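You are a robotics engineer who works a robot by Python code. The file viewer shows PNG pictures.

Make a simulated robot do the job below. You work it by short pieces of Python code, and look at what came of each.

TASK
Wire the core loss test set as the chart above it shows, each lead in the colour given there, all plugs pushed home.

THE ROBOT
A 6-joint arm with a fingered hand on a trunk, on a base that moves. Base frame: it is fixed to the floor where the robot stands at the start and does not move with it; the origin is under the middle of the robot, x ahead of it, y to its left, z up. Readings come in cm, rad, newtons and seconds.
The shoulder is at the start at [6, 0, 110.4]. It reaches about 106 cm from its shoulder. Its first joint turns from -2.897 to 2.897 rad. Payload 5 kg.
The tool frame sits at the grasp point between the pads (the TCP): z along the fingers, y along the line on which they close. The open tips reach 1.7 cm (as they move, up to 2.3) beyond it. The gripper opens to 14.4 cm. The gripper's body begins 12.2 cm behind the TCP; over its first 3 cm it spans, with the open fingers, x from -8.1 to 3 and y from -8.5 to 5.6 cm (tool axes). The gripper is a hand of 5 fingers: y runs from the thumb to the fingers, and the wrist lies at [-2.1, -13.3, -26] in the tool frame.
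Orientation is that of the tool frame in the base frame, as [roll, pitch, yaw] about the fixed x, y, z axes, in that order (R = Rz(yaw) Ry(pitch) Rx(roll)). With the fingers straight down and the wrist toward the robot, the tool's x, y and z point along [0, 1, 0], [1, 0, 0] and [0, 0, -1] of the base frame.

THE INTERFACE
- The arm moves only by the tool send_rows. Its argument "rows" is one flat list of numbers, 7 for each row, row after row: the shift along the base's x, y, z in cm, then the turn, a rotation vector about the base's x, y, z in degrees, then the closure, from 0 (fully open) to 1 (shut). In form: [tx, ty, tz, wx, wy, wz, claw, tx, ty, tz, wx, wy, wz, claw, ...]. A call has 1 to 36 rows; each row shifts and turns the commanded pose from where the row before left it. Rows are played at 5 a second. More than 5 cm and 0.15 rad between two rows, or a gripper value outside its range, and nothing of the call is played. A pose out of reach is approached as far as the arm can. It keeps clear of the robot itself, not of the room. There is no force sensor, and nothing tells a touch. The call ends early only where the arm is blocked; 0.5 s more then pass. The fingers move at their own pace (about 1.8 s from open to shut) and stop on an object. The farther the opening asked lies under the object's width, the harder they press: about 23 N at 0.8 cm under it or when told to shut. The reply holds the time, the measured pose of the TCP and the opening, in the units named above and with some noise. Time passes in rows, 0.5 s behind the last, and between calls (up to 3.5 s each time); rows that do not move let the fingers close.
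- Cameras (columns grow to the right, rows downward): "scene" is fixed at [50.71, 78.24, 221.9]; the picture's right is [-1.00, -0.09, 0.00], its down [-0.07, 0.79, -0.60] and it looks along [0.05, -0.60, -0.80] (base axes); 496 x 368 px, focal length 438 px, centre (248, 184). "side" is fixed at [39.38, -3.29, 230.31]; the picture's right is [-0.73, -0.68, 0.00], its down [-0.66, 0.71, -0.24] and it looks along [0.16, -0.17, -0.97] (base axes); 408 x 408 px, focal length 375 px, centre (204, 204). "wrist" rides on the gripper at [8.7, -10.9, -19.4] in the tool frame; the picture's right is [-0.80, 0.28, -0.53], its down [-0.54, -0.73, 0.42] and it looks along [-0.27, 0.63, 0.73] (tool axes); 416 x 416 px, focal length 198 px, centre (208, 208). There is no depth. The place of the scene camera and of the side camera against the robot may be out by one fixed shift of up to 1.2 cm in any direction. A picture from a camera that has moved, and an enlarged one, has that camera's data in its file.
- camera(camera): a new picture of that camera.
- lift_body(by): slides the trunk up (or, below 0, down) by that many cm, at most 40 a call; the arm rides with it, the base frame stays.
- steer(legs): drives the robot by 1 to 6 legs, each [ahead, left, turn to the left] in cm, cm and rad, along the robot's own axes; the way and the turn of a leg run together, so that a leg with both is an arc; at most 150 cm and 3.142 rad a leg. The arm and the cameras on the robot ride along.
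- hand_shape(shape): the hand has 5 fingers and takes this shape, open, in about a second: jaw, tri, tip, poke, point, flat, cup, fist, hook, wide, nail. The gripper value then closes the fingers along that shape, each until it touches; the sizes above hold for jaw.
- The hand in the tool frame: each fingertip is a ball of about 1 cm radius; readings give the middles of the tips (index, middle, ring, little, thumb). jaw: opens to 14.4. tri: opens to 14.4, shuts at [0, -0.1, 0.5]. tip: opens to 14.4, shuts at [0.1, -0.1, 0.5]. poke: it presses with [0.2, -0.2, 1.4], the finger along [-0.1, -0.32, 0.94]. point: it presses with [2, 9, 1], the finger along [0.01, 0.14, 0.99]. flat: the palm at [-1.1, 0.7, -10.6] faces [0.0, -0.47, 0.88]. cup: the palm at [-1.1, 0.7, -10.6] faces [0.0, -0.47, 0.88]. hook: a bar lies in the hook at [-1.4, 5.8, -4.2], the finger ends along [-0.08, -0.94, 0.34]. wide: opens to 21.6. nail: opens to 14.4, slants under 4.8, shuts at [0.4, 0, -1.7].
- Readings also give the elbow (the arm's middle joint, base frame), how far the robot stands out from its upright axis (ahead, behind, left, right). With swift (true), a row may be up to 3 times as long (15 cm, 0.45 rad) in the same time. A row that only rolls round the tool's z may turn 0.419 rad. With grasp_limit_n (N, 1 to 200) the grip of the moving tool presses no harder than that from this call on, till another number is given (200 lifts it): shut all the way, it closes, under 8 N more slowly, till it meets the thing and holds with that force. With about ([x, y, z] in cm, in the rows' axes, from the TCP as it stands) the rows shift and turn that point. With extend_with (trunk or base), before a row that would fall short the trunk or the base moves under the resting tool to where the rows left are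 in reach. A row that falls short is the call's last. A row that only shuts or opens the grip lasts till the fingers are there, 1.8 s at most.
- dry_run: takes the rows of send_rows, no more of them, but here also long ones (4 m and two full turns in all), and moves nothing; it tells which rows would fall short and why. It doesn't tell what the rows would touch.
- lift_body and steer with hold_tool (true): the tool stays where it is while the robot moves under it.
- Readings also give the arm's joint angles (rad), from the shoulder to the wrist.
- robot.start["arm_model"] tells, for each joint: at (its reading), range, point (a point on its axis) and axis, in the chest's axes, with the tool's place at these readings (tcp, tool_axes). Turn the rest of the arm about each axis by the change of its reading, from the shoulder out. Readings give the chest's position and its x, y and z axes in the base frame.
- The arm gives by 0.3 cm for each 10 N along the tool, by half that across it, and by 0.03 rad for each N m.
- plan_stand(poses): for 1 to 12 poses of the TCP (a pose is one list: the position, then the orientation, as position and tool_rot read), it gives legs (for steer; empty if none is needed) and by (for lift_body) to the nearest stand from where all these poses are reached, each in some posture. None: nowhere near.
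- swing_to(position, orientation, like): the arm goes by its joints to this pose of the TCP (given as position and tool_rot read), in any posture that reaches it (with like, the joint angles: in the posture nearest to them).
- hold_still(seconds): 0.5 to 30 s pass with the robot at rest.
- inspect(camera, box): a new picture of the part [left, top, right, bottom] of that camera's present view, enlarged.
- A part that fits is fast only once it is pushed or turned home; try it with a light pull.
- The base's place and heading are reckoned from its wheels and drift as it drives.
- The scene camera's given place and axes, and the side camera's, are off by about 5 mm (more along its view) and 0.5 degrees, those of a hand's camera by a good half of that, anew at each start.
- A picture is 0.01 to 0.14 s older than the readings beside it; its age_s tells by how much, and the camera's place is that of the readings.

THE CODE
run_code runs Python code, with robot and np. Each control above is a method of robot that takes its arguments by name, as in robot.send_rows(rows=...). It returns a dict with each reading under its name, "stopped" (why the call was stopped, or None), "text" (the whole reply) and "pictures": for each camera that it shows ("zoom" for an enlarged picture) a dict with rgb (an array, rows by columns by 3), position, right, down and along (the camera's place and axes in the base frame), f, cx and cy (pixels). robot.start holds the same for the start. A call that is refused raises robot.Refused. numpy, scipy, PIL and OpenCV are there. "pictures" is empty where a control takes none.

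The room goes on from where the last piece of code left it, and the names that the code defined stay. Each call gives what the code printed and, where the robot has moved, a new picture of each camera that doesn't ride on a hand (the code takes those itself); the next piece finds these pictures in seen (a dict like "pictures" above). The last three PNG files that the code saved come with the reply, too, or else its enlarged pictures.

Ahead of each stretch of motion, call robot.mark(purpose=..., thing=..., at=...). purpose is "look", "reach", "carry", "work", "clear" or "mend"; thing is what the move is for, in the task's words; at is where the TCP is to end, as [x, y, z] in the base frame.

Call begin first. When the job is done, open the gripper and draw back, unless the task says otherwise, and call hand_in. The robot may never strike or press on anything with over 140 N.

Request:
begin()

```text
The code runs in /workdir/runs/start0.
t: 0.0
position: [24.71, 42.75, 120.05]
tool_rot: [-3.141, 0.0, 1.571]
gripper_width: 14.37
shape: jaw
fingertips: [[0.98, 8.13, 0.46], [-1.59, 8.18, 0.67], [-3.9, 8.31, 0.0], [-6.1, 8.03, -2.54], [-0.04, -8.27, 0.31]]
joint angles: [-1.438, -0.12, 0.0, 1.785, -1.166, 1.7, 1.004]
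elbow: [5.82, -0.3, 146.04]
trunk travel left (down, up): [-51.3, 7.7]
robot x, y, heading: [0.15, -0.15, -0.003]
stands out: [35.5, 31.9, 53.3, 31.9]
chest position: [0.08, 0.1, 110.5]
chest axes: [[1.0, 0.0, 0.0001], [0.0, 1.0, -0.0013], [-0.0001, 0.0013, 1.0]]
at 0 s; pictures: scene, side
```

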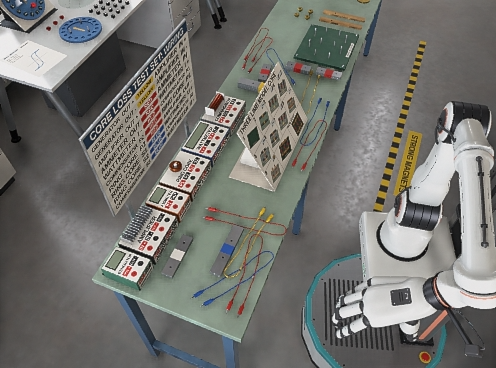

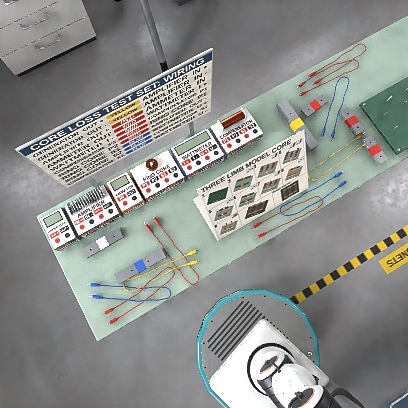

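```python
from PIL import Image
import cv2, json
print({k:v for k,v in robot.start.items() if k not in ('pictures','text')})
def zoom(cam,box,name):
    r=robot.inspect(camera=cam,box=box)
    p=r['pictures']['zoom']
    Image.fromarray(p['rgb']).save(name)
    print(name,p['rgb'].shape,{k:v for k,v in p.items() if k!='rgb'})
    return p
z1=zoom('side',[10,40,220,200],'a1.png')
z2=zoom('scene',[70,10,210,220],'a2.png')
z3=zoom('side',[30,90,270,340],'a3.png')
```

```text
{'stopped': None, 't': 0.0, 'position': [24.71, 42.75, 120.05], 'tool_rot': [-3.141, 0.0, 1.571], 'gripper_width': 14.37, 'shape': 'jaw', 'fingertips': [[0.98, 8.13, 0.46], [-1.59, 8.18, 0.67], [-3.9, 8.31, 0.0], [-6.1, 8.03, -2.54], [-0.04, -8.27, 0.31]], 'joint angles': [-1.438, -0.12, 0.0, 1.785, -1.166, 1.7, 1.004], 'elbow': [5.82, -0.3, 146.04], 'trunk travel left (down, up)': [-51.3, 7.7], 'robot x, y, heading': [0.15, -0.15, -0.003], 'stands out': [35.5, 31.9, 53.3, 31.9], 'chest position': [0.08, 0.1, 110.5], 'chest axes': [[1.0, 0.0, 0.0001], [0.0, 1.0, -0.0013], [-0.0001, 0.0013, 1.0]], 'arm_model': {'at': [-1.4385, -0.1213, 0.0, 1.78477, -1.16536, 1.70013, 1.00339], 'range': [[-2.86234, 2.86234], [-1.46608, 2.05949], [0.0, 0.0], [0.03491, 2.56563], [-2.86234, 2.86234], [-2.86234, 2.86234], [-3.00197, 3.00197]], 'point': [[6.01, -0.12, -17.14], [6.01, -0.15, 0.02], [5.85, -1.43, 10.56], [5.97, -0.58, 35.61], [7.74, 12.73, 38.31], [11.41, 40.27, 35.76], [15.62, 40.28, 30.17]], 'axis': [[-0.0001, 0.0013, -1.0], [-0.9913, 0.132, 0.0003], [0.0, 0.0, 0.0], [-0.9913, 0.132, 0.0003], [0.1314, 0.9871, -0.0913], [-0.2826, 0.4668, -0.838], [0.6015, 0.0015, -0.7989]], 'slides': [False, False, False, False, False, False, False], 'tcp': [24.73, 42.45, 9.74], 'tool_axes': [[-0.0001, 1.0, 0.0018], [1.0, 0.0001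, -0.0004], [-0.0004, 0.0018, -1.0]]}}
a1.png (408, 408, 3) {'position': array([ 39.38,  -3.29, 230.31]), 'right': array([-0.7337, -0.6795,  0.    ]), 'down': array([-0.6602,  0.7128, -0.2366]), 'along': array([ 0.1608, -0.1736, -0.9716]), 'f': 728.5, 'cx': 376.9, 'cy': 367.2, 'age_s': 0.02}
a2.png (368, 496, 3) {'position': array([ 50.71,  78.24, 221.9 ]), 'right': array([-0.9959, -0.0904,  0.    ]), 'down': array([-0.072 ,  0.7931, -0.6048]), 'along': array([ 0.0547, -0.6024, -0.7963]), 'f': 768.4, 'cx': 434.6, 'cy': 304.9, 'age_s': 0.03}
a3.png (408, 408, 3) {'position': array([ 39.38,  -3.29, 230.31]), 'right': array([-0.7337, -0.6795,  0.    ]), 'down': array([-0.6602,  0.7128, -0.2366]), 'along': array([ 0.1608, -0.1736, -0.9716]), 'f': 611.9, 'cx': 292.1, 'cy': 186.0, 'age_s': 0.02}
at 0 s; pictures: a1.png, a2.png, a3.png
```

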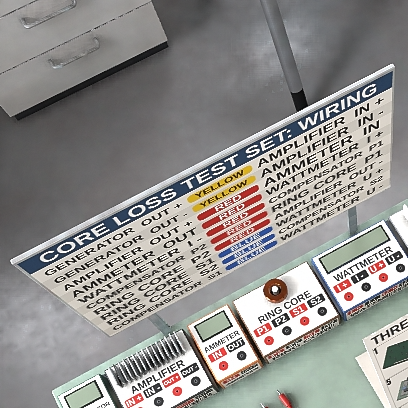

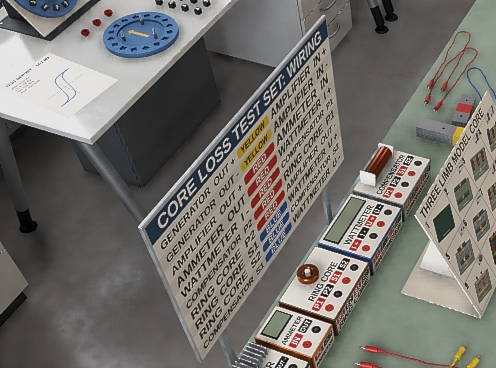

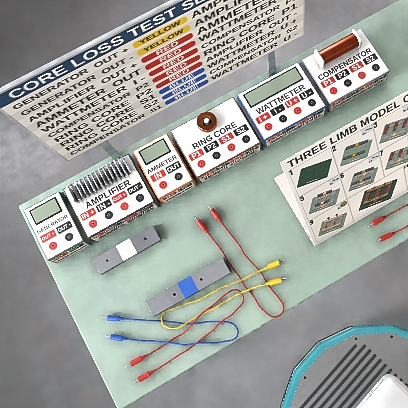

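```python
def zoomq(cam,box):
    r=robot.inspect(camera=cam,box=[float(b) for b in box])
    return r['pictures']['zoom']
def mosaic(cam,x0,y0,x1,y1,S=6):
    # assemble at scale S
    W,H=(408,408) if cam=='side' else ((496,368) if cam=='scene' else (416,416))
    f0={'side':375,'scene':438,'wrist':198}[cam]
    base=robot.camera(camera=cam)['pictures'][cam]
    f0=base['f'];cx0=base['cx'];cy0=base['cy']
    tw,th=W/S,H/S
    out=np.zeros((int((y1-y0)*S),int((x1-x0)*S),3),np.float32);wt=np.zeros(out.shape[:2],np.float32)
    xs=np.linspace(x0,x1-tw,max(1,int(np.ceil((x1-x0-tw)/(tw*0.9)))+1))
    ys=np.linspace(y0,y1-th,max(1,int(np.ceil((y1-y0-th)/(th*0.9)))+1))
    F=f0*S;CX=(cx0-x0)*S;CY=(cy0-y0)*S
    for y in ys:
        for x in xs:
            p=zoomq(cam,[x,y,x+tw,y+th])
            s=F/p['f']
            M=np.array([[s,0,CX-s*p['cx']+0.5*s-0.5],[0,s,CY-s*p['cy']+0.5*s-0.5]])
            im=cv2.warpAffine(p['rgb'].astype(np.float32),M,(out.shape[1],out.shape[0]),flags=cv2.INTER_LINEAR)
            m=cv2.warpAffine(np.ones(p['rgb'].shape[:2],np.float32),M,(out.shape[1],out.shape[0]),flags=cv2.INTER_LINEAR)
            out+=im;wt+=m
    out=(out/np.maximum(wt,1e-6)[...,None]).clip(0,255).astype(np.uint8)
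    d=dict(base);d.update(rgb=out,f=F,cx=CX,cy=CY)
    return d
mS=mosaic('side',0,0,408,408)
mC=mosaic('scene',0,0,496,368)
print(mS['rgb'].shape,mC['rgb'].shape,mS['f'],mS['cx'],mC['f'],mC['cx'],mC['cy'])
Image.fromarray(mS['rgb']).save('mS.png');Image.fromarray(mC['rgb']).save('mC.png')
Image.fromarray(mS['rgb'][240:1200,60:1340]).save('b1.png')
Image.fromarray(mC['rgb'][60:1340,440:1250]).save('b2.png')
Image.fromarray(mS['rgb'][540:2080,180:1700]).save('b3.png')
```

```text
(2448, 2448, 3) (2208, 2976, 3) 2249.3999999999996 1224.0 2631.0 1488.0 1104.0
at 0 s; pictures: b1.png, b2.png, b3.png
```

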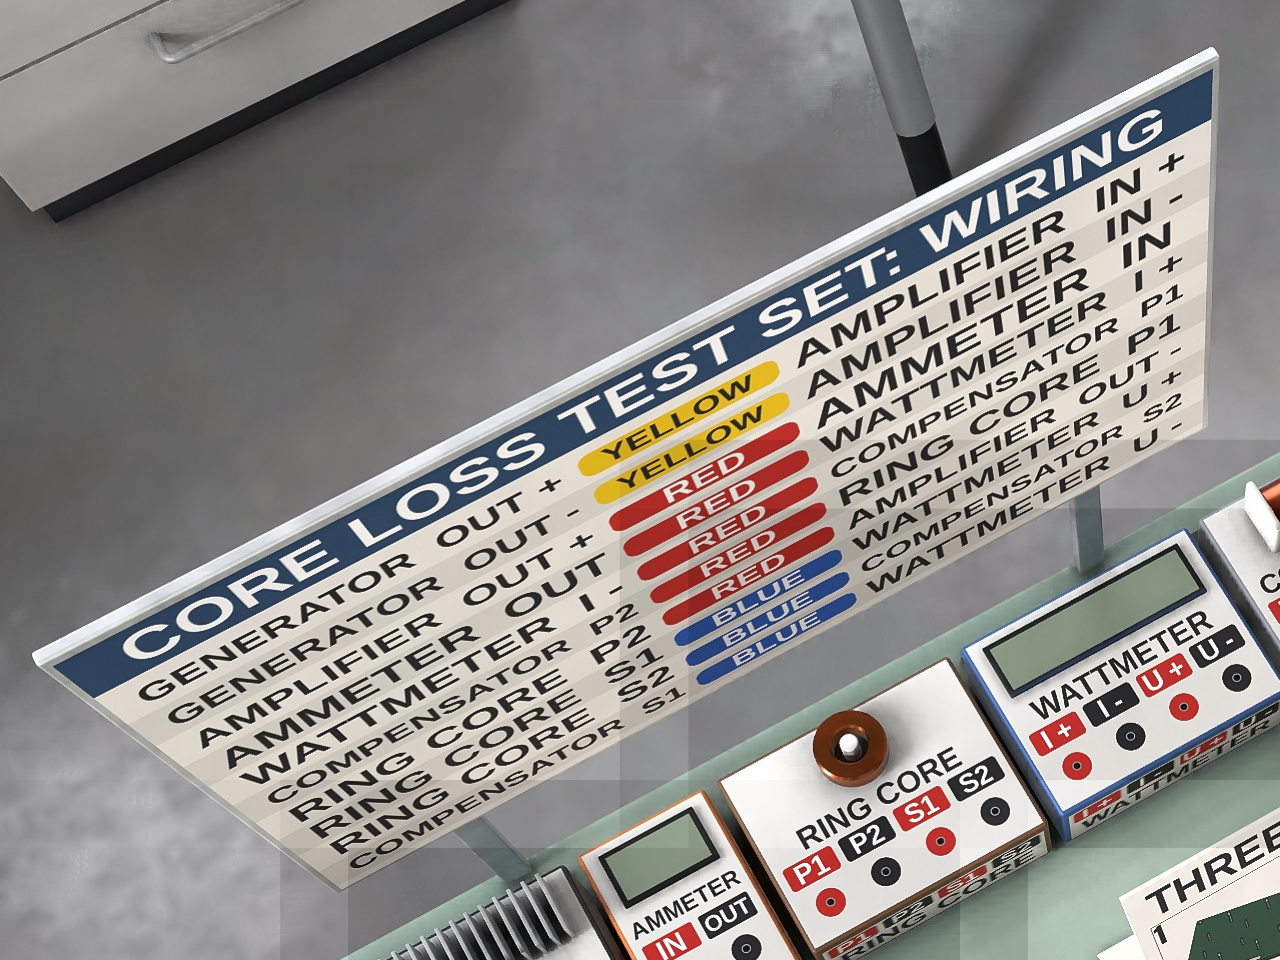

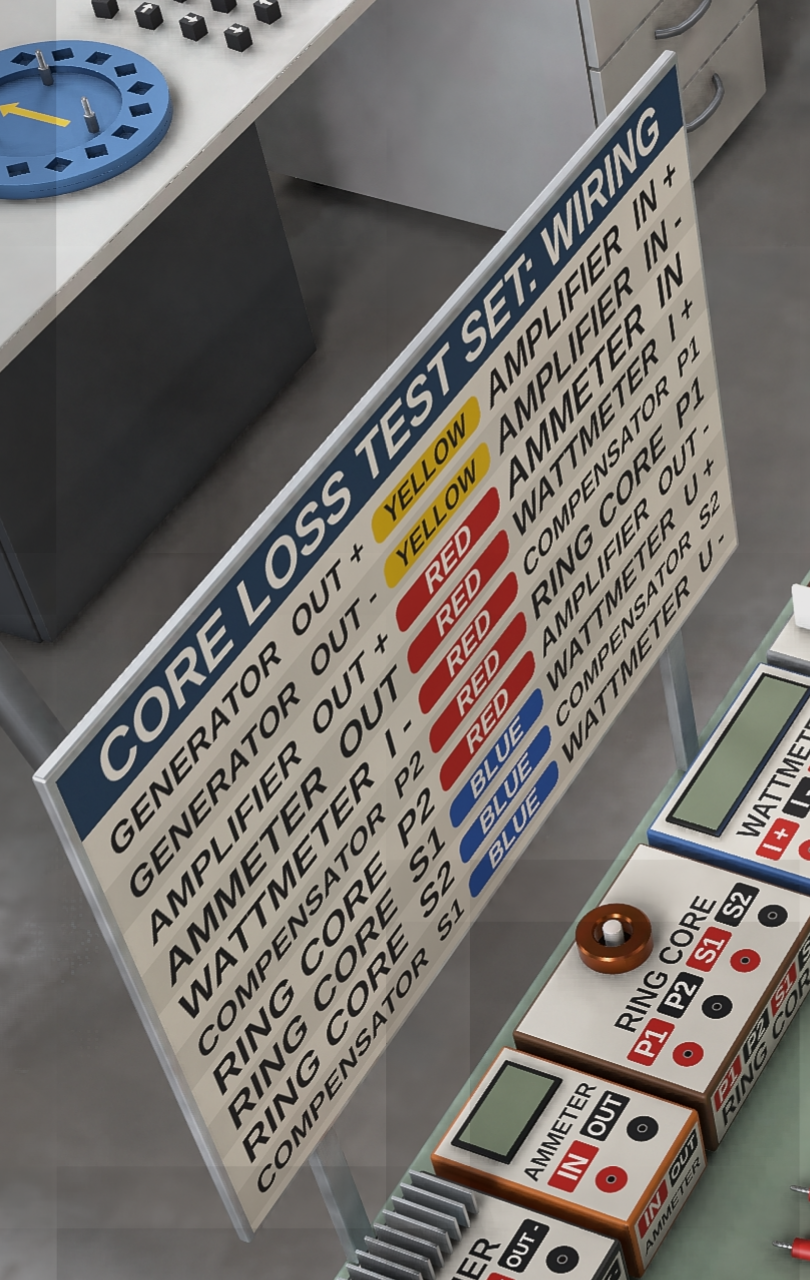

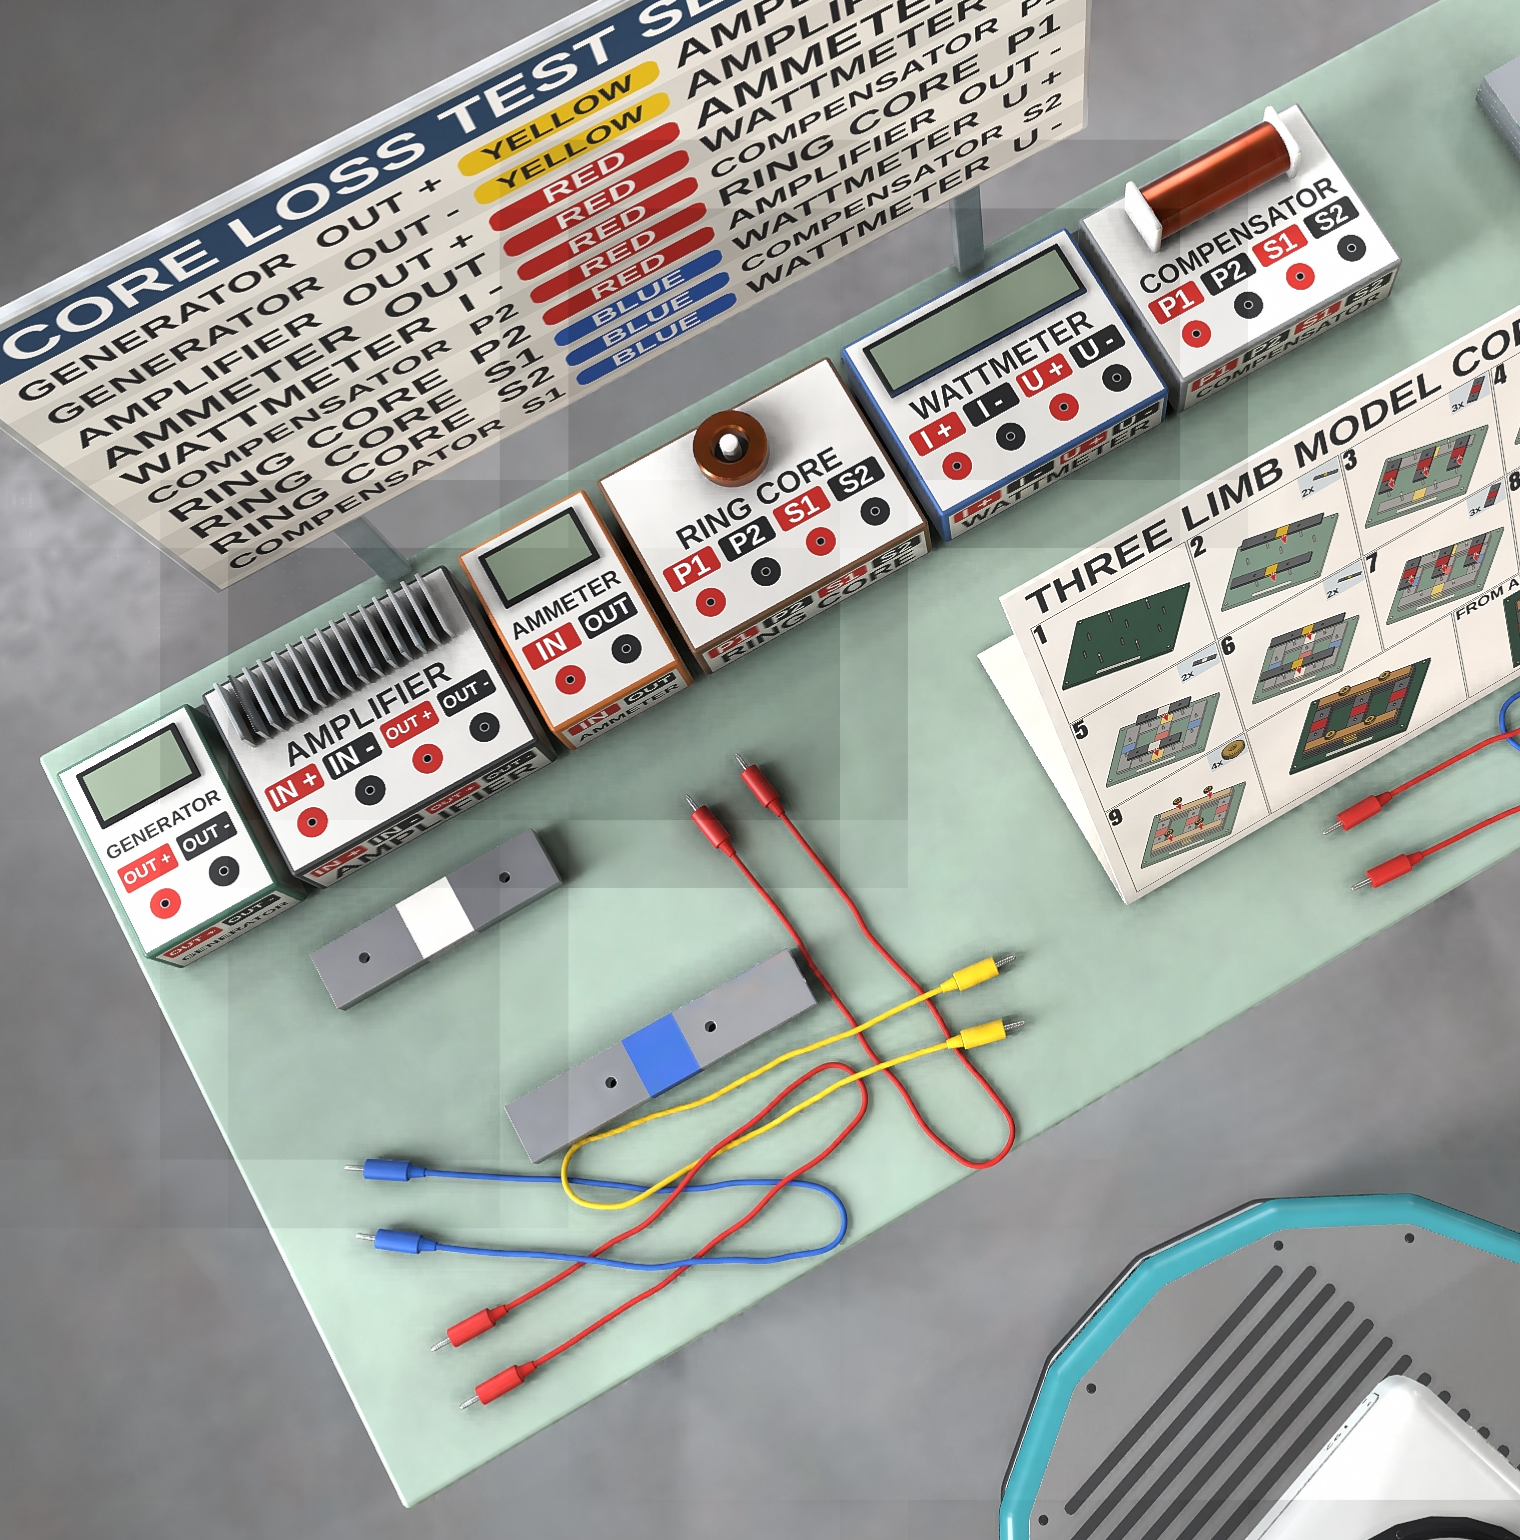

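```python
src=np.float32([[50+60,660+240],[1212+60,68+240],[1203+60,425+240],[345+60,888+240]])
H=cv2.getPerspectiveTransform(src,np.float32([[20,20],[1380,20],[1380,680],[20,680]]))
Image.fromarray(cv2.warpPerspective(mS['rgb'],H,(1400,700))).save('c1.png')
Image.fromarray(mS['rgb'][60:1560,1300:2448]).save('c2.png')
Image.fromarray(mC['rgb'][0:1300,1100:2400]).save('c3.png')
```

```text
at 0 s; pictures: c1.png, c2.png, c3.png
```

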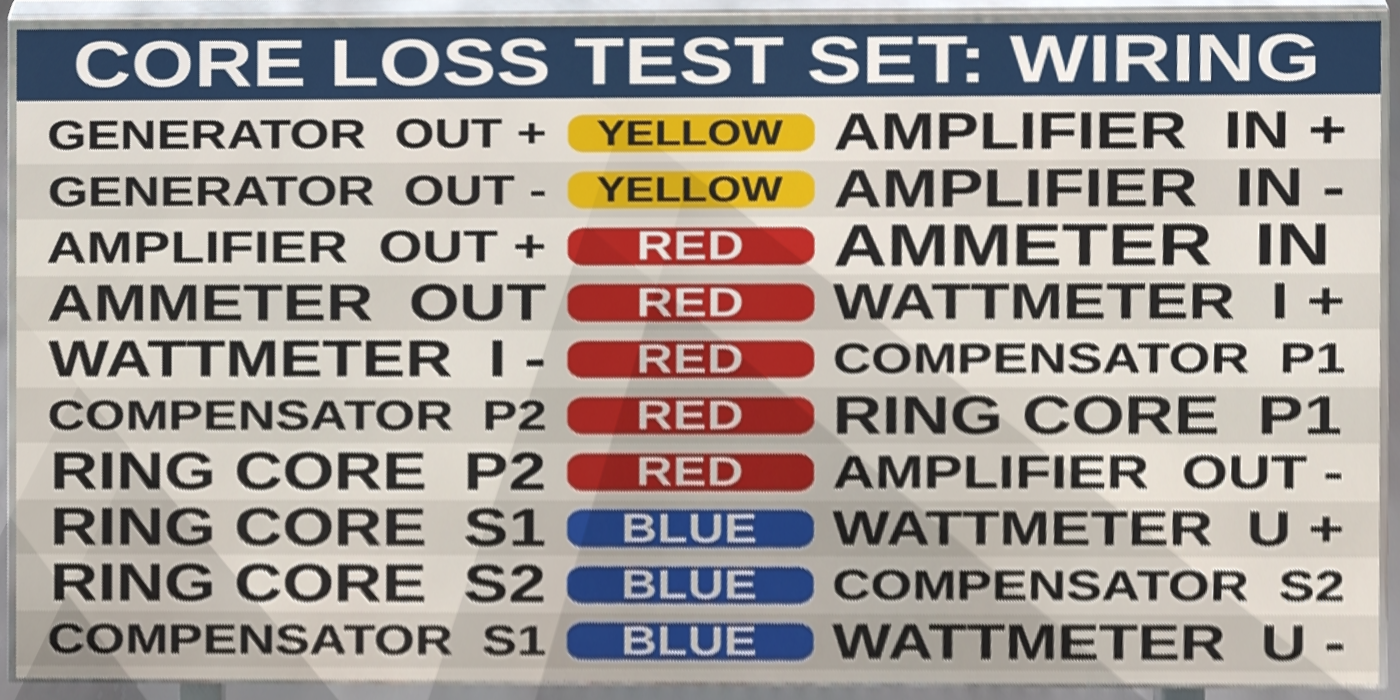

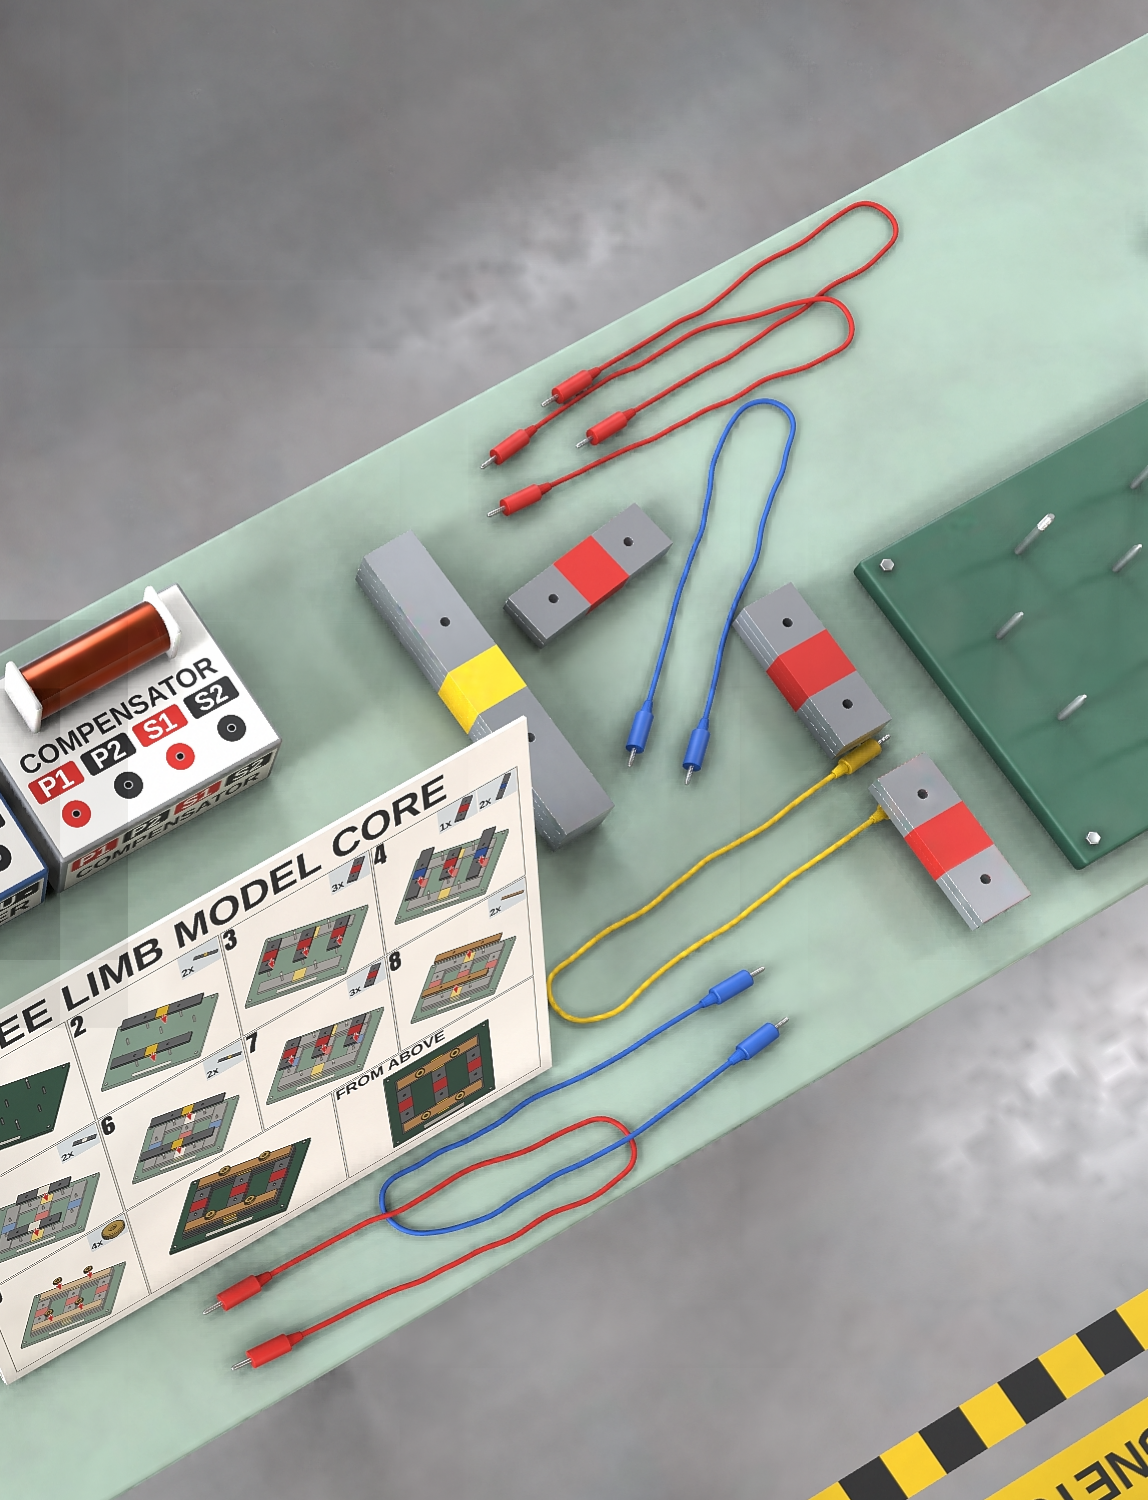

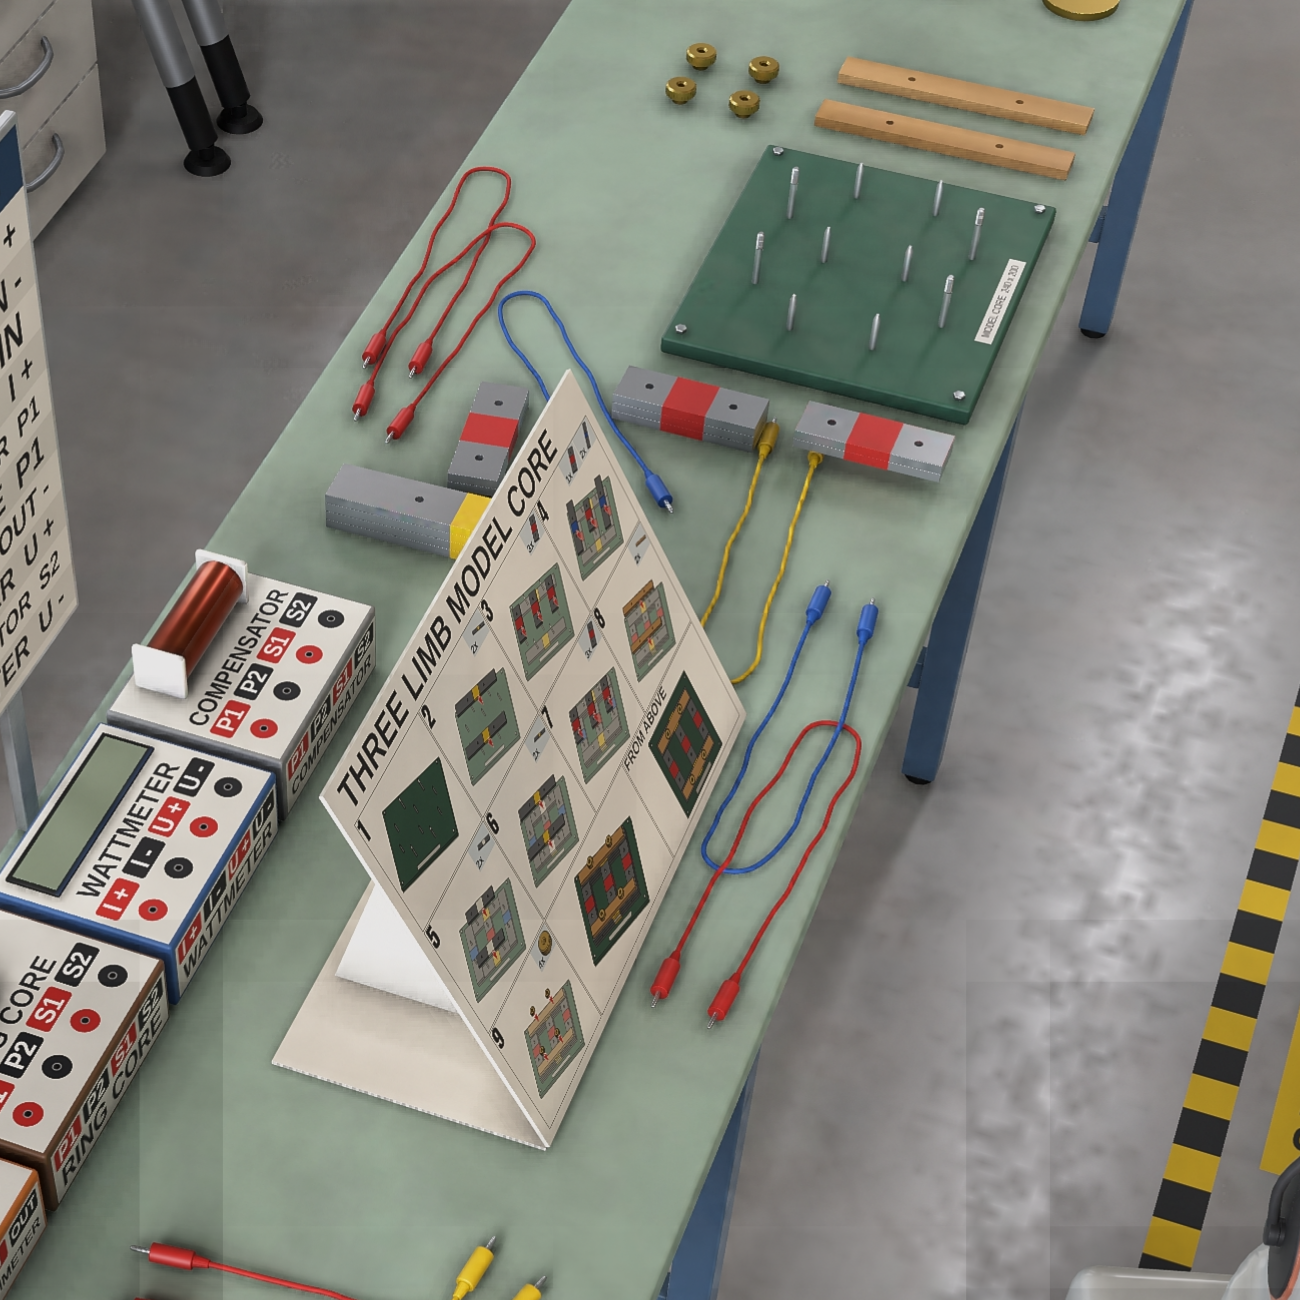

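```python
import time
np.set_printoptions(precision=2,suppress=True,linewidth=160)
from scipy.spatial.transform import Rotation as Rot
from scipy.optimize import least_squares
def ray(p,u,v):
    d=np.array(p['along'])+(u+0.5-p['cx'])/p['f']*np.array(p['right'])+(v+0.5-p['cy'])/p['f']*np.array(p['down'])
    return np.array(p['position'],float),d/np.linalg.norm(d)
def proj(p,X):
    d=np.asarray(X,float)-np.array(p['position']);z=d@np.array(p['along'])
    return np.stack([p['cx']-0.5+p['f']*(d@np.array(p['right']))/z,p['cy']-0.5+p['f']*(d@np.array(p['down']))/z],-1)
def tri(rays):
    A=np.zeros((3,3));b=np.zeros(3)
    for o,d in rays:
        M=np.eye(3)-np.outer(d,d);A+=M;b+=M@o
    X=np.linalg.solve(A,b)
    return X,max(np.linalg.norm(np.cross(X-o,d)) for o,d in rays)
def onz(p,u,v,z):
    o,d=ray(p,u,v);return o+d*(z-o[2])/d[2]
Image.fromarray(mC['rgb'][1000:2100,520:1800]).save('d1.png')
Image.fromarray(mC['rgb'][500:1750,560:1560]).save('d2.png')
Image.fromarray(mC['rgb'][500:2208,1750:2976]).save('d3.png')
```

```text
at 0 s; pictures: d1.png, d2.png, d3.png
```

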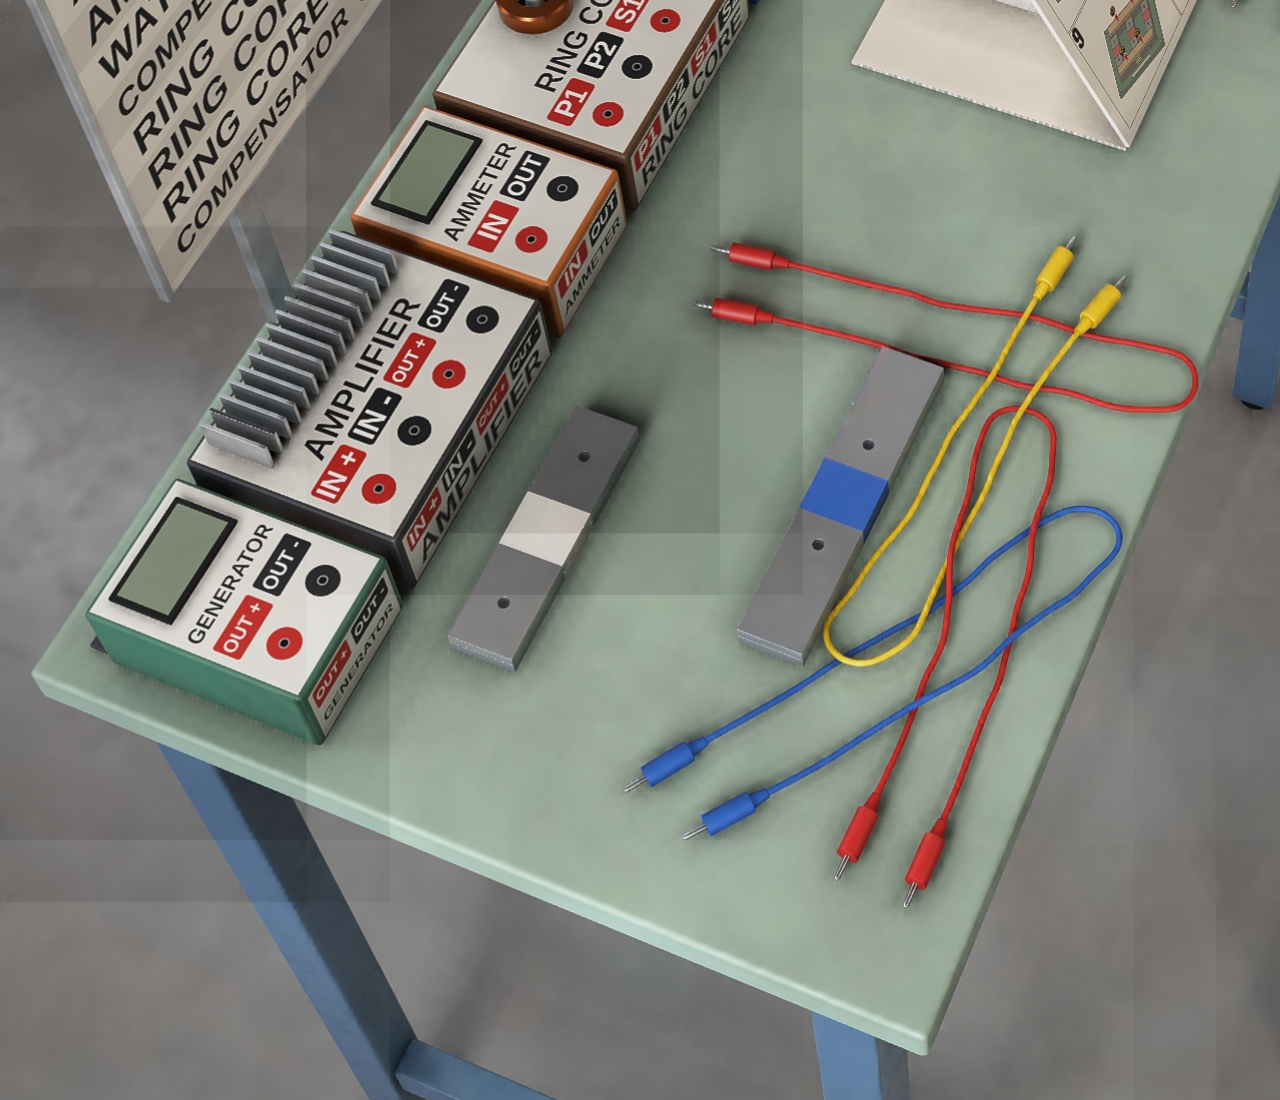

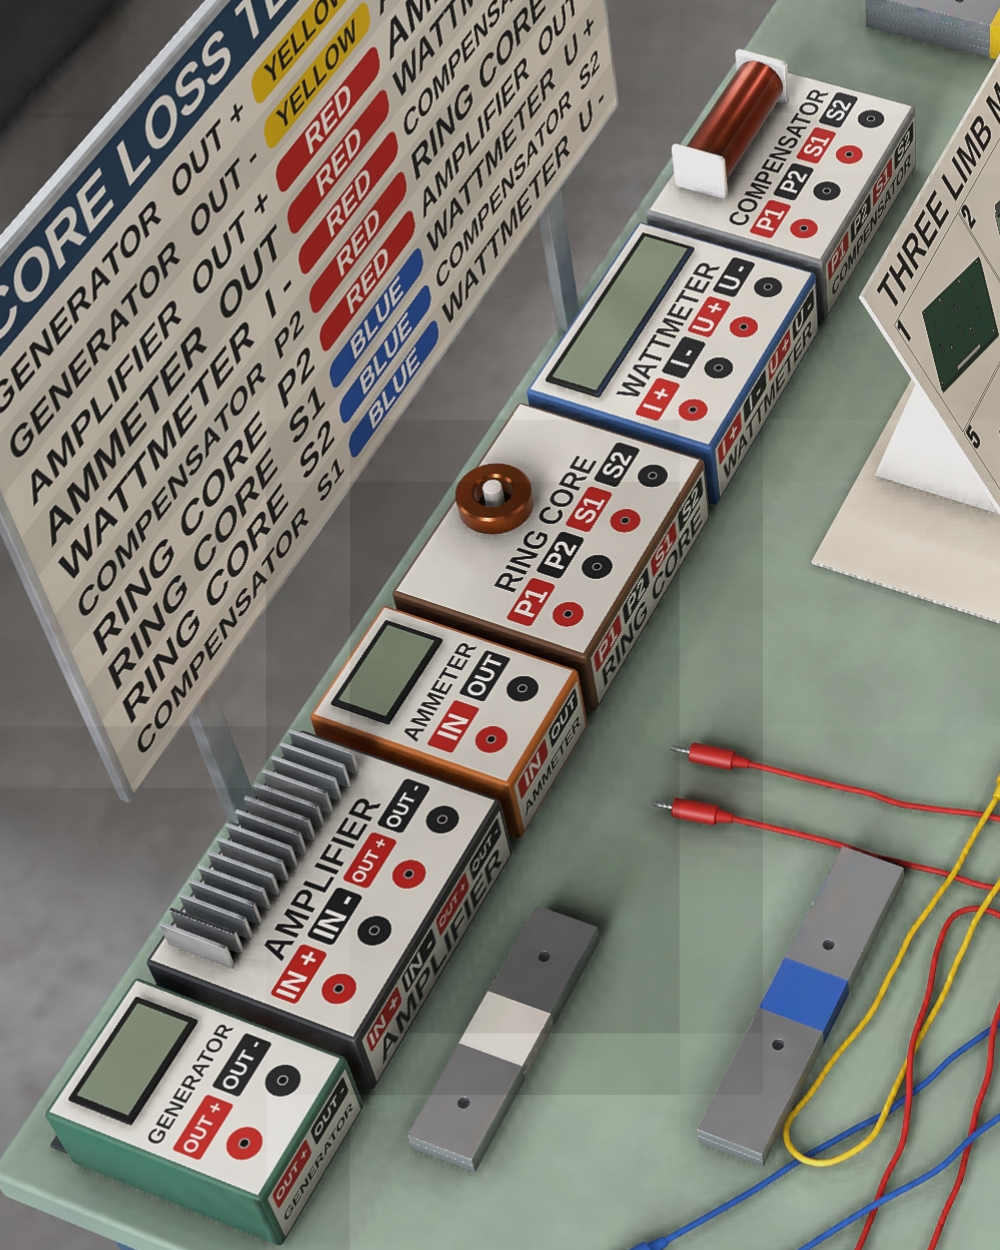

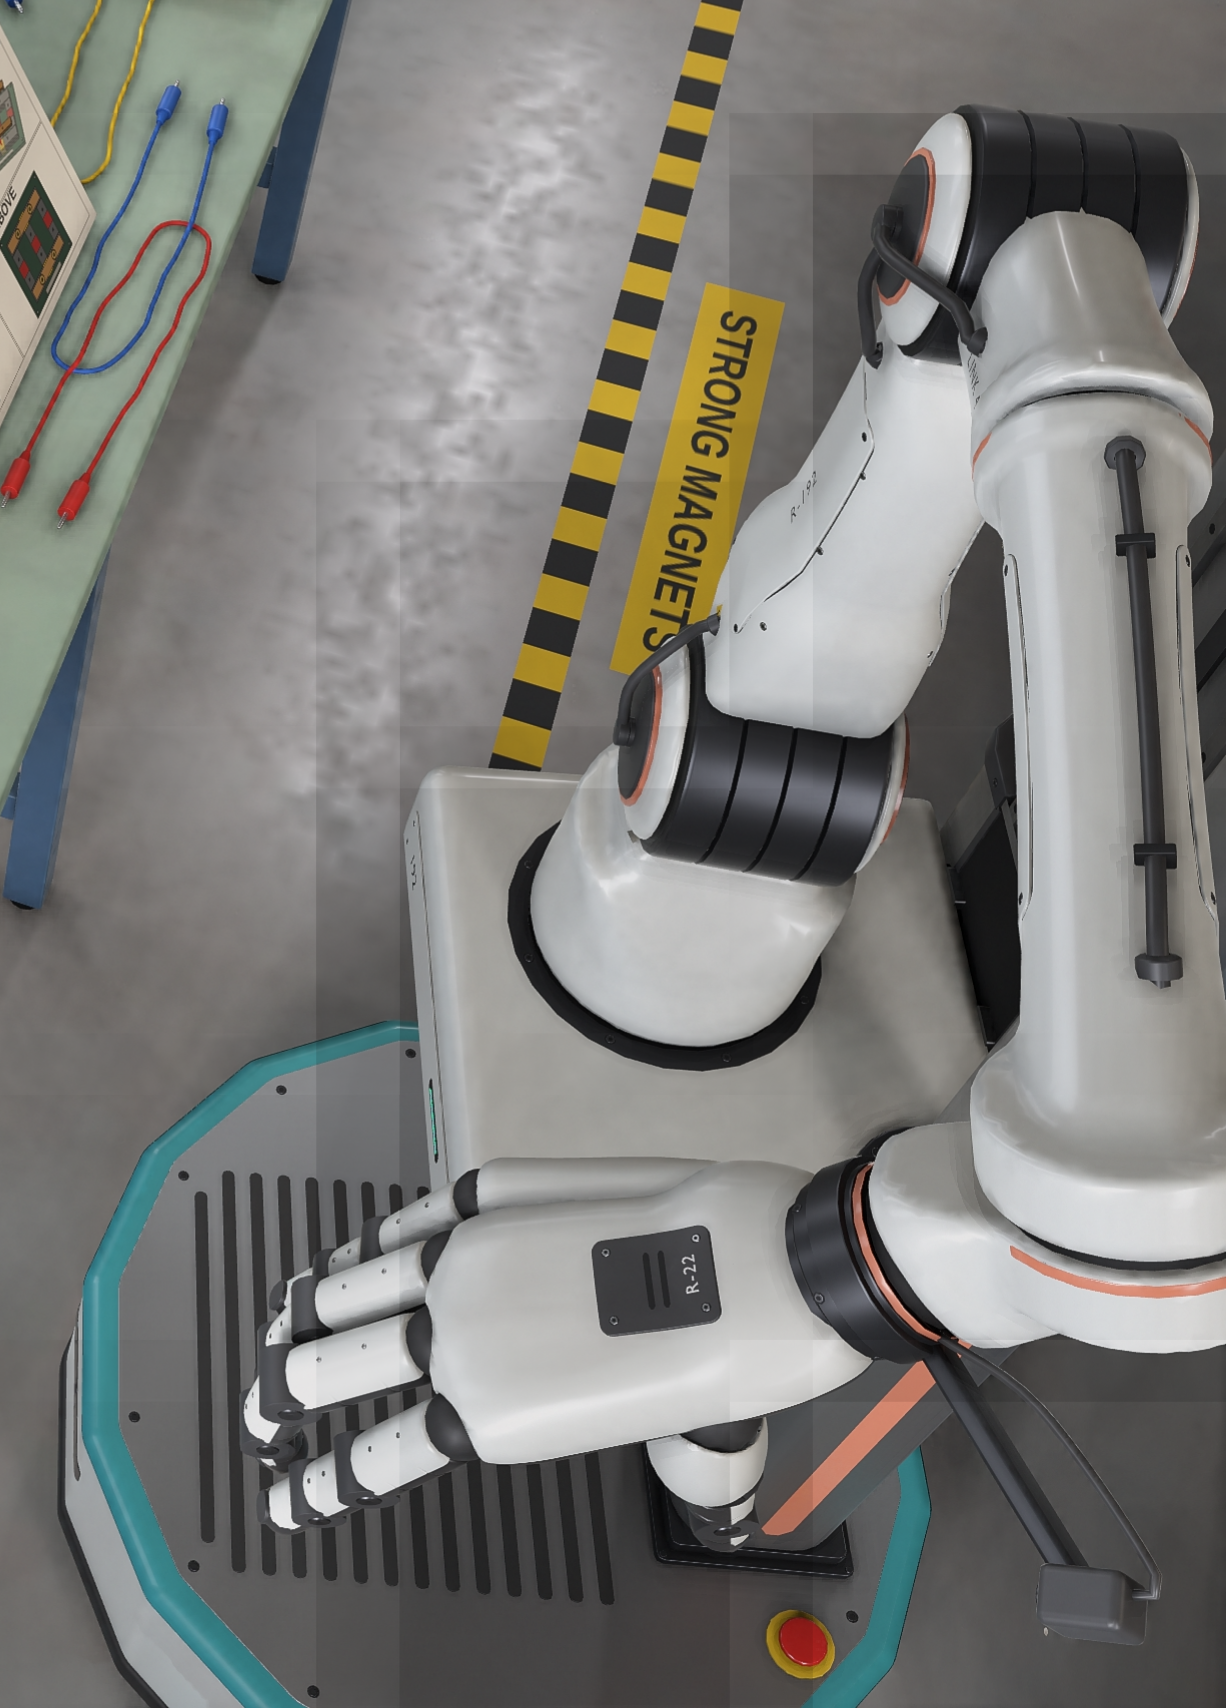

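```python
names=['G+','G-','AI+','AI-','AO+','AO-','MI','MO','RP1','RP2','RS1','RS2','WI+','WI-','WU+','WU-','CP1','CP2','CS1','CS2']
sS=np.array([[165,903],[224,871],[312,822],[370,790],[427,758],[484,727],[570,679],[626,648],[710,602],[765,571],[820,541],[875,511],[957,466],[1010,436],[1063,407],[1116,378],[1196,333],[1248,304],[1300,276],[1351,248]],float)+[180,540]
sC=np.array([[244,1143],[282,1080],[339,988],[374,930],[408,874],[442,819],[491,739],[522,688],[567,614],[597,566],[625,520],[652,475],[693,409],[718,367],[743,327],[767,287],[803,228],[826,190],[849,154],[870,118]],float)+[560,500]
def refine(img,uv,R):
    u,v=np.round(uv).astype(int);r=int(R*1.6)
    g=img[v-r:v+r+1,u-r:u+r+1].astype(float)[...,1]
    bg=np.percentile(g,70);fg=np.percentile(g,8)
    m=(g<(bg+fg)/2).astype(np.uint8)
    cs,_=cv2.findContours(m,cv2.RETR_EXTERNAL,cv2.CHAIN_APPROX_NONE)
    for c in cs:
        if cv2.pointPolygonTest(c,(float(r),float(r)),False)>=0:
            M=cv2.moments(c);return np.array([M['m10']/M['m00']+u-r,M['m01']/M['m00']+v-r])
    return uv
sS=np.array([refine(mS['rgb'],p,15) for p in sS]);sC=np.array([refine(mC['rgb'],p,16) for p in sC])
for n,a,b in zip(names,sS,sC):
    X,e=tri([ray(mS,*a),ray(mC,*b)]);print(n,a,b,X,round(e,2))
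other={'tabFL':((407+180,1503+540),(925+520,1043+1000)),'tabBL':((41+180,760+540),(33+520,676+1000)),
'chartTL':((35+60,657+240),(35+440,776+60)),'chartTR':((1214+60,48+240),(668+440,52+60)),'chartBL':((342+60,888+240),(248+440,1241+60)),'chartBR':((1205+60,428+240),(737+440,547+60)),
'cardTL':((1001+180,598+540),(322+1100,797)),'cardTR':((525+1300,717+60),(569+1100,371)),'cardFL':((1127+180,903+540),(549+1100,1148)),'cardFR':((550+1300,1067+60),(745+1100,716)),'cardBL':((978+180,656+540),(273+1100,1062)),
'wh1':((364+180,957+540),(503+520,603+1000)),'wh2':((504+180,877+540),(584+520,456+1000)),'bl1':((611+180,1082+540),(818+520,545+1000)),'bl2':((710+180,1026+540),(868+520,444+1000)),
'redA1':((922+1300,793+60),(831+1100,422)),'redA2':((985+1300,878+60),(918+1100,443)),'redB1':((787+1300,622+60),(649+1100,386)),'redB2':((847+1300,703+60),(733+1100,407)),'redC1':((553+1300,598+60),(479+1100,458)),'redC2':((628+1300,541+60),(498+1100,403)),'yel1':((445+1300,621+60),(419+1100,499)),
'screw1':((887+1300,564+60),(681+1100,328)),'screw2':((1093+1300,838+60),(958+1100,394)),
'ringtop':((730+180,442+540),(492+560,486+500))}
for n,(a,b) in other.items():
    X,e=tri([ray(mS,*a),ray(mC,*b)]);print(n,X,round(e,2))
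```

```text
G+ [ 344.97 1443.01] [ 803.95 1642.95] [92.96 19.24 91.41] 0.1
G- [ 403.53 1410.56] [ 842.43 1580.07] [91.78 15.39 91.44] 0.09
AI+ [ 491.97 1361.74] [ 898.51 1488.43] [90.    9.54 91.46] 0.09
AI- [ 549.71 1329.89] [ 934.08 1430.18] [88.82  5.69 91.49] 0.09
AO+ [ 607.13 1298.19] [ 968.5  1373.77] [87.65  1.84 91.5 ] 0.09
AO- [ 664.03 1266.79] [1002.06 1319.16] [86.47 -2.   91.51] 0.08
MI [ 750.08 1219.25] [1050.9  1238.99] [84.7  -7.86 91.51] 0.09
MO [ 806.07 1188.38] [1081.99 1188.18] [ 83.53 -11.71  91.52] 0.08
RP1 [ 890.46 1141.81] [1127.51 1113.72] [ 81.75 -17.55  91.52] 0.08
RP2 [ 945.65 1111.24] [1156.57 1066.38] [ 80.59 -21.41  91.51] 0.08
RS1 [1000.5  1080.98] [1184.7  1020.19] [ 79.42 -25.27  91.51] 0.08
RS2 [1054.75 1050.92] [1212.2   975.54] [ 78.25 -29.12  91.5 ] 0.07
WI+ [1136.74 1005.67] [1252.57  909.57] [ 76.47 -34.97  91.51] 0.07
WI- [1190.3   976.16] [1278.19  867.47] [ 75.3  -38.82  91.52] 0.07
WU+ [1243.62  946.7 ] [1303.36  826.5 ] [ 74.13 -42.68  91.51] 0.07
WU- [1296.33  917.45] [1327.62  786.61] [ 72.97 -46.53  91.51] 0.07
CP1 [1376.   873.5] [1363.49  728.02] [ 71.2  -52.4   91.48] 0.07
CP2 [1427.93  844.78] [1386.42  690.54] [ 70.03 -56.25  91.48] 0.07
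CS1 [1479.73  816.06] [1408.74  654.02] [ 68.87 -60.14  91.45] 0.06
CS2 [1531.09  787.76] [1430.54  618.5 ] [ 67.71 -64.01  91.41] 0.06
tabFL [56.92 35.09 84.49] 0.09
tabBL [108.62  19.51  84.8 ] 0.11
chartTL [102.14   3.09 136.57] 0.24
chartTR [ 84.62 -55.62 136.2 ] 0.08
chartBL [102.12   2.77  98.57] 0.14
chartBR [ 84.14 -55.44  98.86] 0.09
cardTL [ 63.93 -26.33 112.28] 0.05
cardTR [ 51.69 -66.85 112.04] 0.08
cardFL [ 49.42 -22.07  85.83] 0.0
cardFR [ 37.17 -62.38  85.93] 0.08
cardBL [ 67.84 -27.57  85.63] 0.05
wh1 [82.77 13.67 86.89] 0.07
wh2 [79.88  4.02 87.05] 0.06
bl1 [65.58  8.49 86.97] 0.04
bl2 [63.45  1.77 87.14] 0.05
redA1 [ 30.92 -93.42  88.48] 0.08
redA2 [ 24.16 -91.3   88.6 ] 0.07
redB1 [ 45.39 -97.93  87.5 ] 0.07
redB2 [ 38.61 -95.9   87.48] 0.05
redC1 [ 58.55 -88.86  86.58] 0.04
redC2 [ 57.48 -95.93  86.52] 0.06
yel1 [ 62.71 -81.4   88.32] 0.05
screw1 [  42.98 -106.67   86.85] 0.05
screw2 [ 20.43 -99.42  87.31] 0.14
ringtop [ 87.83 -25.8   93.35] 0.1
at 0 s; pictures: none, as the robot has not moved
```

```python
SOC0={n:tri([ray(mS,*a),ray(mC,*b)])[0] for n,a,b in zip(names,sS,sC)}
d=SOC0['G+']-SOC0['CS2'];TH=np.arctan2(d[1],d[0])-np.pi/2;print(np.degrees(TH),np.linalg.norm(d))
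RB=Rot.from_euler('z',TH).as_matrix()
toB=lambda X:np.asarray(X,float)@RB
frB=lambda X:np.asarray(X,float)@RB.T
for n in names:print(n,toB(SOC0[n]),end='; ')
print()
for n,(a,b) in other.items():print(n,toB(tri([ray(mS,*a),ray(mC,*b)])[0]),end='; ')
def ortho(p,x0,x1,y0,y1,z,s=10,grid=10):
    # picture: up = +Xb, left = +Yb
    ys=y1-(np.arange(int((y1-y0)*s))+.5)/s;xs=x1-(np.arange(int((x1-x0)*s))+.5)/s
    Y,X=np.meshgrid(ys,xs);P=frB(np.stack([X,Y,np.full_like(X,z)],-1))
    uv=proj(p,P).astype(np.float32)
    im=cv2.remap(p['rgb'],uv[...,0],uv[...,1],cv2.INTER_LINEAR)
    if grid:
        ov=im.copy()
        for x in np.arange(np.ceil(x0/grid)*grid,x1,grid):
            r=int((x1-x)*s);cv2.line(ov,(0,r),(im.shape[1],r),(0,0,0),1)
        for y in np.arange(np.ceil(y0/grid)*grid,y1,grid):
            c=int((y1-y)*s);cv2.line(ov,(c,0),(c,im.shape[0]),(0,0,0),1)
        im=cv2.addWeighted(im,.75,ov,.25,0)
        for x in np.arange(np.ceil(x0/grid)*grid,x1,grid):cv2.putText(im,'%g'%x,(2,int((x1-x)*s)-2),0,.45,(255,0,255),1)
        for y in np.arange(np.ceil(y0/grid)*grid,y1,grid):cv2.putText(im,'%g'%y,(int((y1-y)*s)+2,12),0,.45,(255,0,255),1)
    return im
Image.fromarray(ortho(mS,38,104,-120,55,85.3,9)).save('e1.png')
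w=mosaic('wrist',0,0,416,416,S=3)
Image.fromarray(w['rgb']).save('e2.png')
a=cv2.resize(mS['rgb'][600:1020,1980:2400],None,fx=2,fy=2,interpolation=cv2.INTER_CUBIC)
b=cv2.resize(mC['rgb'][250:670,1680:2100],None,fx=2,fy=2,interpolation=cv2.INTER_CUBIC)
Image.fromarray(np.hstack([a,b])).save('e3.png')
```

```text
-16.873846717699692 86.99100460106379
G+ [83.37 45.39 91.41]; G- [83.36 41.37 91.44]; AI+ [83.35 35.26 91.46]; AI- [83.34 31.23 91.49]; AO+ [83.34 27.2  91.5 ]; AO- [83.33 23.19 91.51]; MI [83.34 17.06 91.51]; MO [83.33 13.04 91.52]; RP1 [83.33  6.93 91.52]; RP2 [83.33  2.9  91.51]; RS1 [83.33 -1.13 91.51]; RS2 [83.33 -5.15 91.5 ]; WI+ [ 83.33 -11.26  91.51]; WI- [ 83.33 -15.29  91.52]; WU+ [ 83.33 -19.33  91.51]; WU- [ 83.34 -23.35  91.51]; CP1 [ 83.34 -29.48  91.48]; CP2 [ 83.34 -33.5   91.48]; CS1 [ 83.36 -37.56  91.45]; CS2 [ 83.37 -41.6   91.41]; 
tabFL [44.28 50.1  84.49]; tabBL [98.28 50.19 84.8 ]; chartTL [ 96.85  32.61 136.57]; chartTR [ 97.12 -28.66 136.2 ]; chartBL [96.92 32.29 98.57]; chartBR [ 96.61 -28.63  98.86]; cardTL [ 68.82  -6.64 112.28]; cardTR [ 68.87 -48.97 112.04]; cardFL [53.7  -6.77 85.83]; cardFR [ 53.68 -48.91  85.93]; cardBL [72.92 -6.69 85.63]; wh1 [75.24 37.11 86.89]; wh2 [75.27 27.04 87.05]; bl1 [60.29 27.16 86.97]; bl2 [60.21 20.12 87.14]; redA1 [ 56.7  -80.43  88.48]; redA2 [ 49.62 -80.36  88.6 ]; redB1 [ 71.87 -80.54  87.5 ]; redB2 [ 64.79 -80.56  87.48]; redC1 [ 81.83 -68.04  86.58]; redC2 [ 82.85 -75.11  86.52]; yel1 [ 83.64 -59.7   88.32]; screw1 [ 72.09 -89.6   86.85]; screw2 [ 48.41 -89.21  87.31]; ringtop [91.54  0.8  93.35];
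at 0 s; pictures: e1.png, e2.png, e3.png
```

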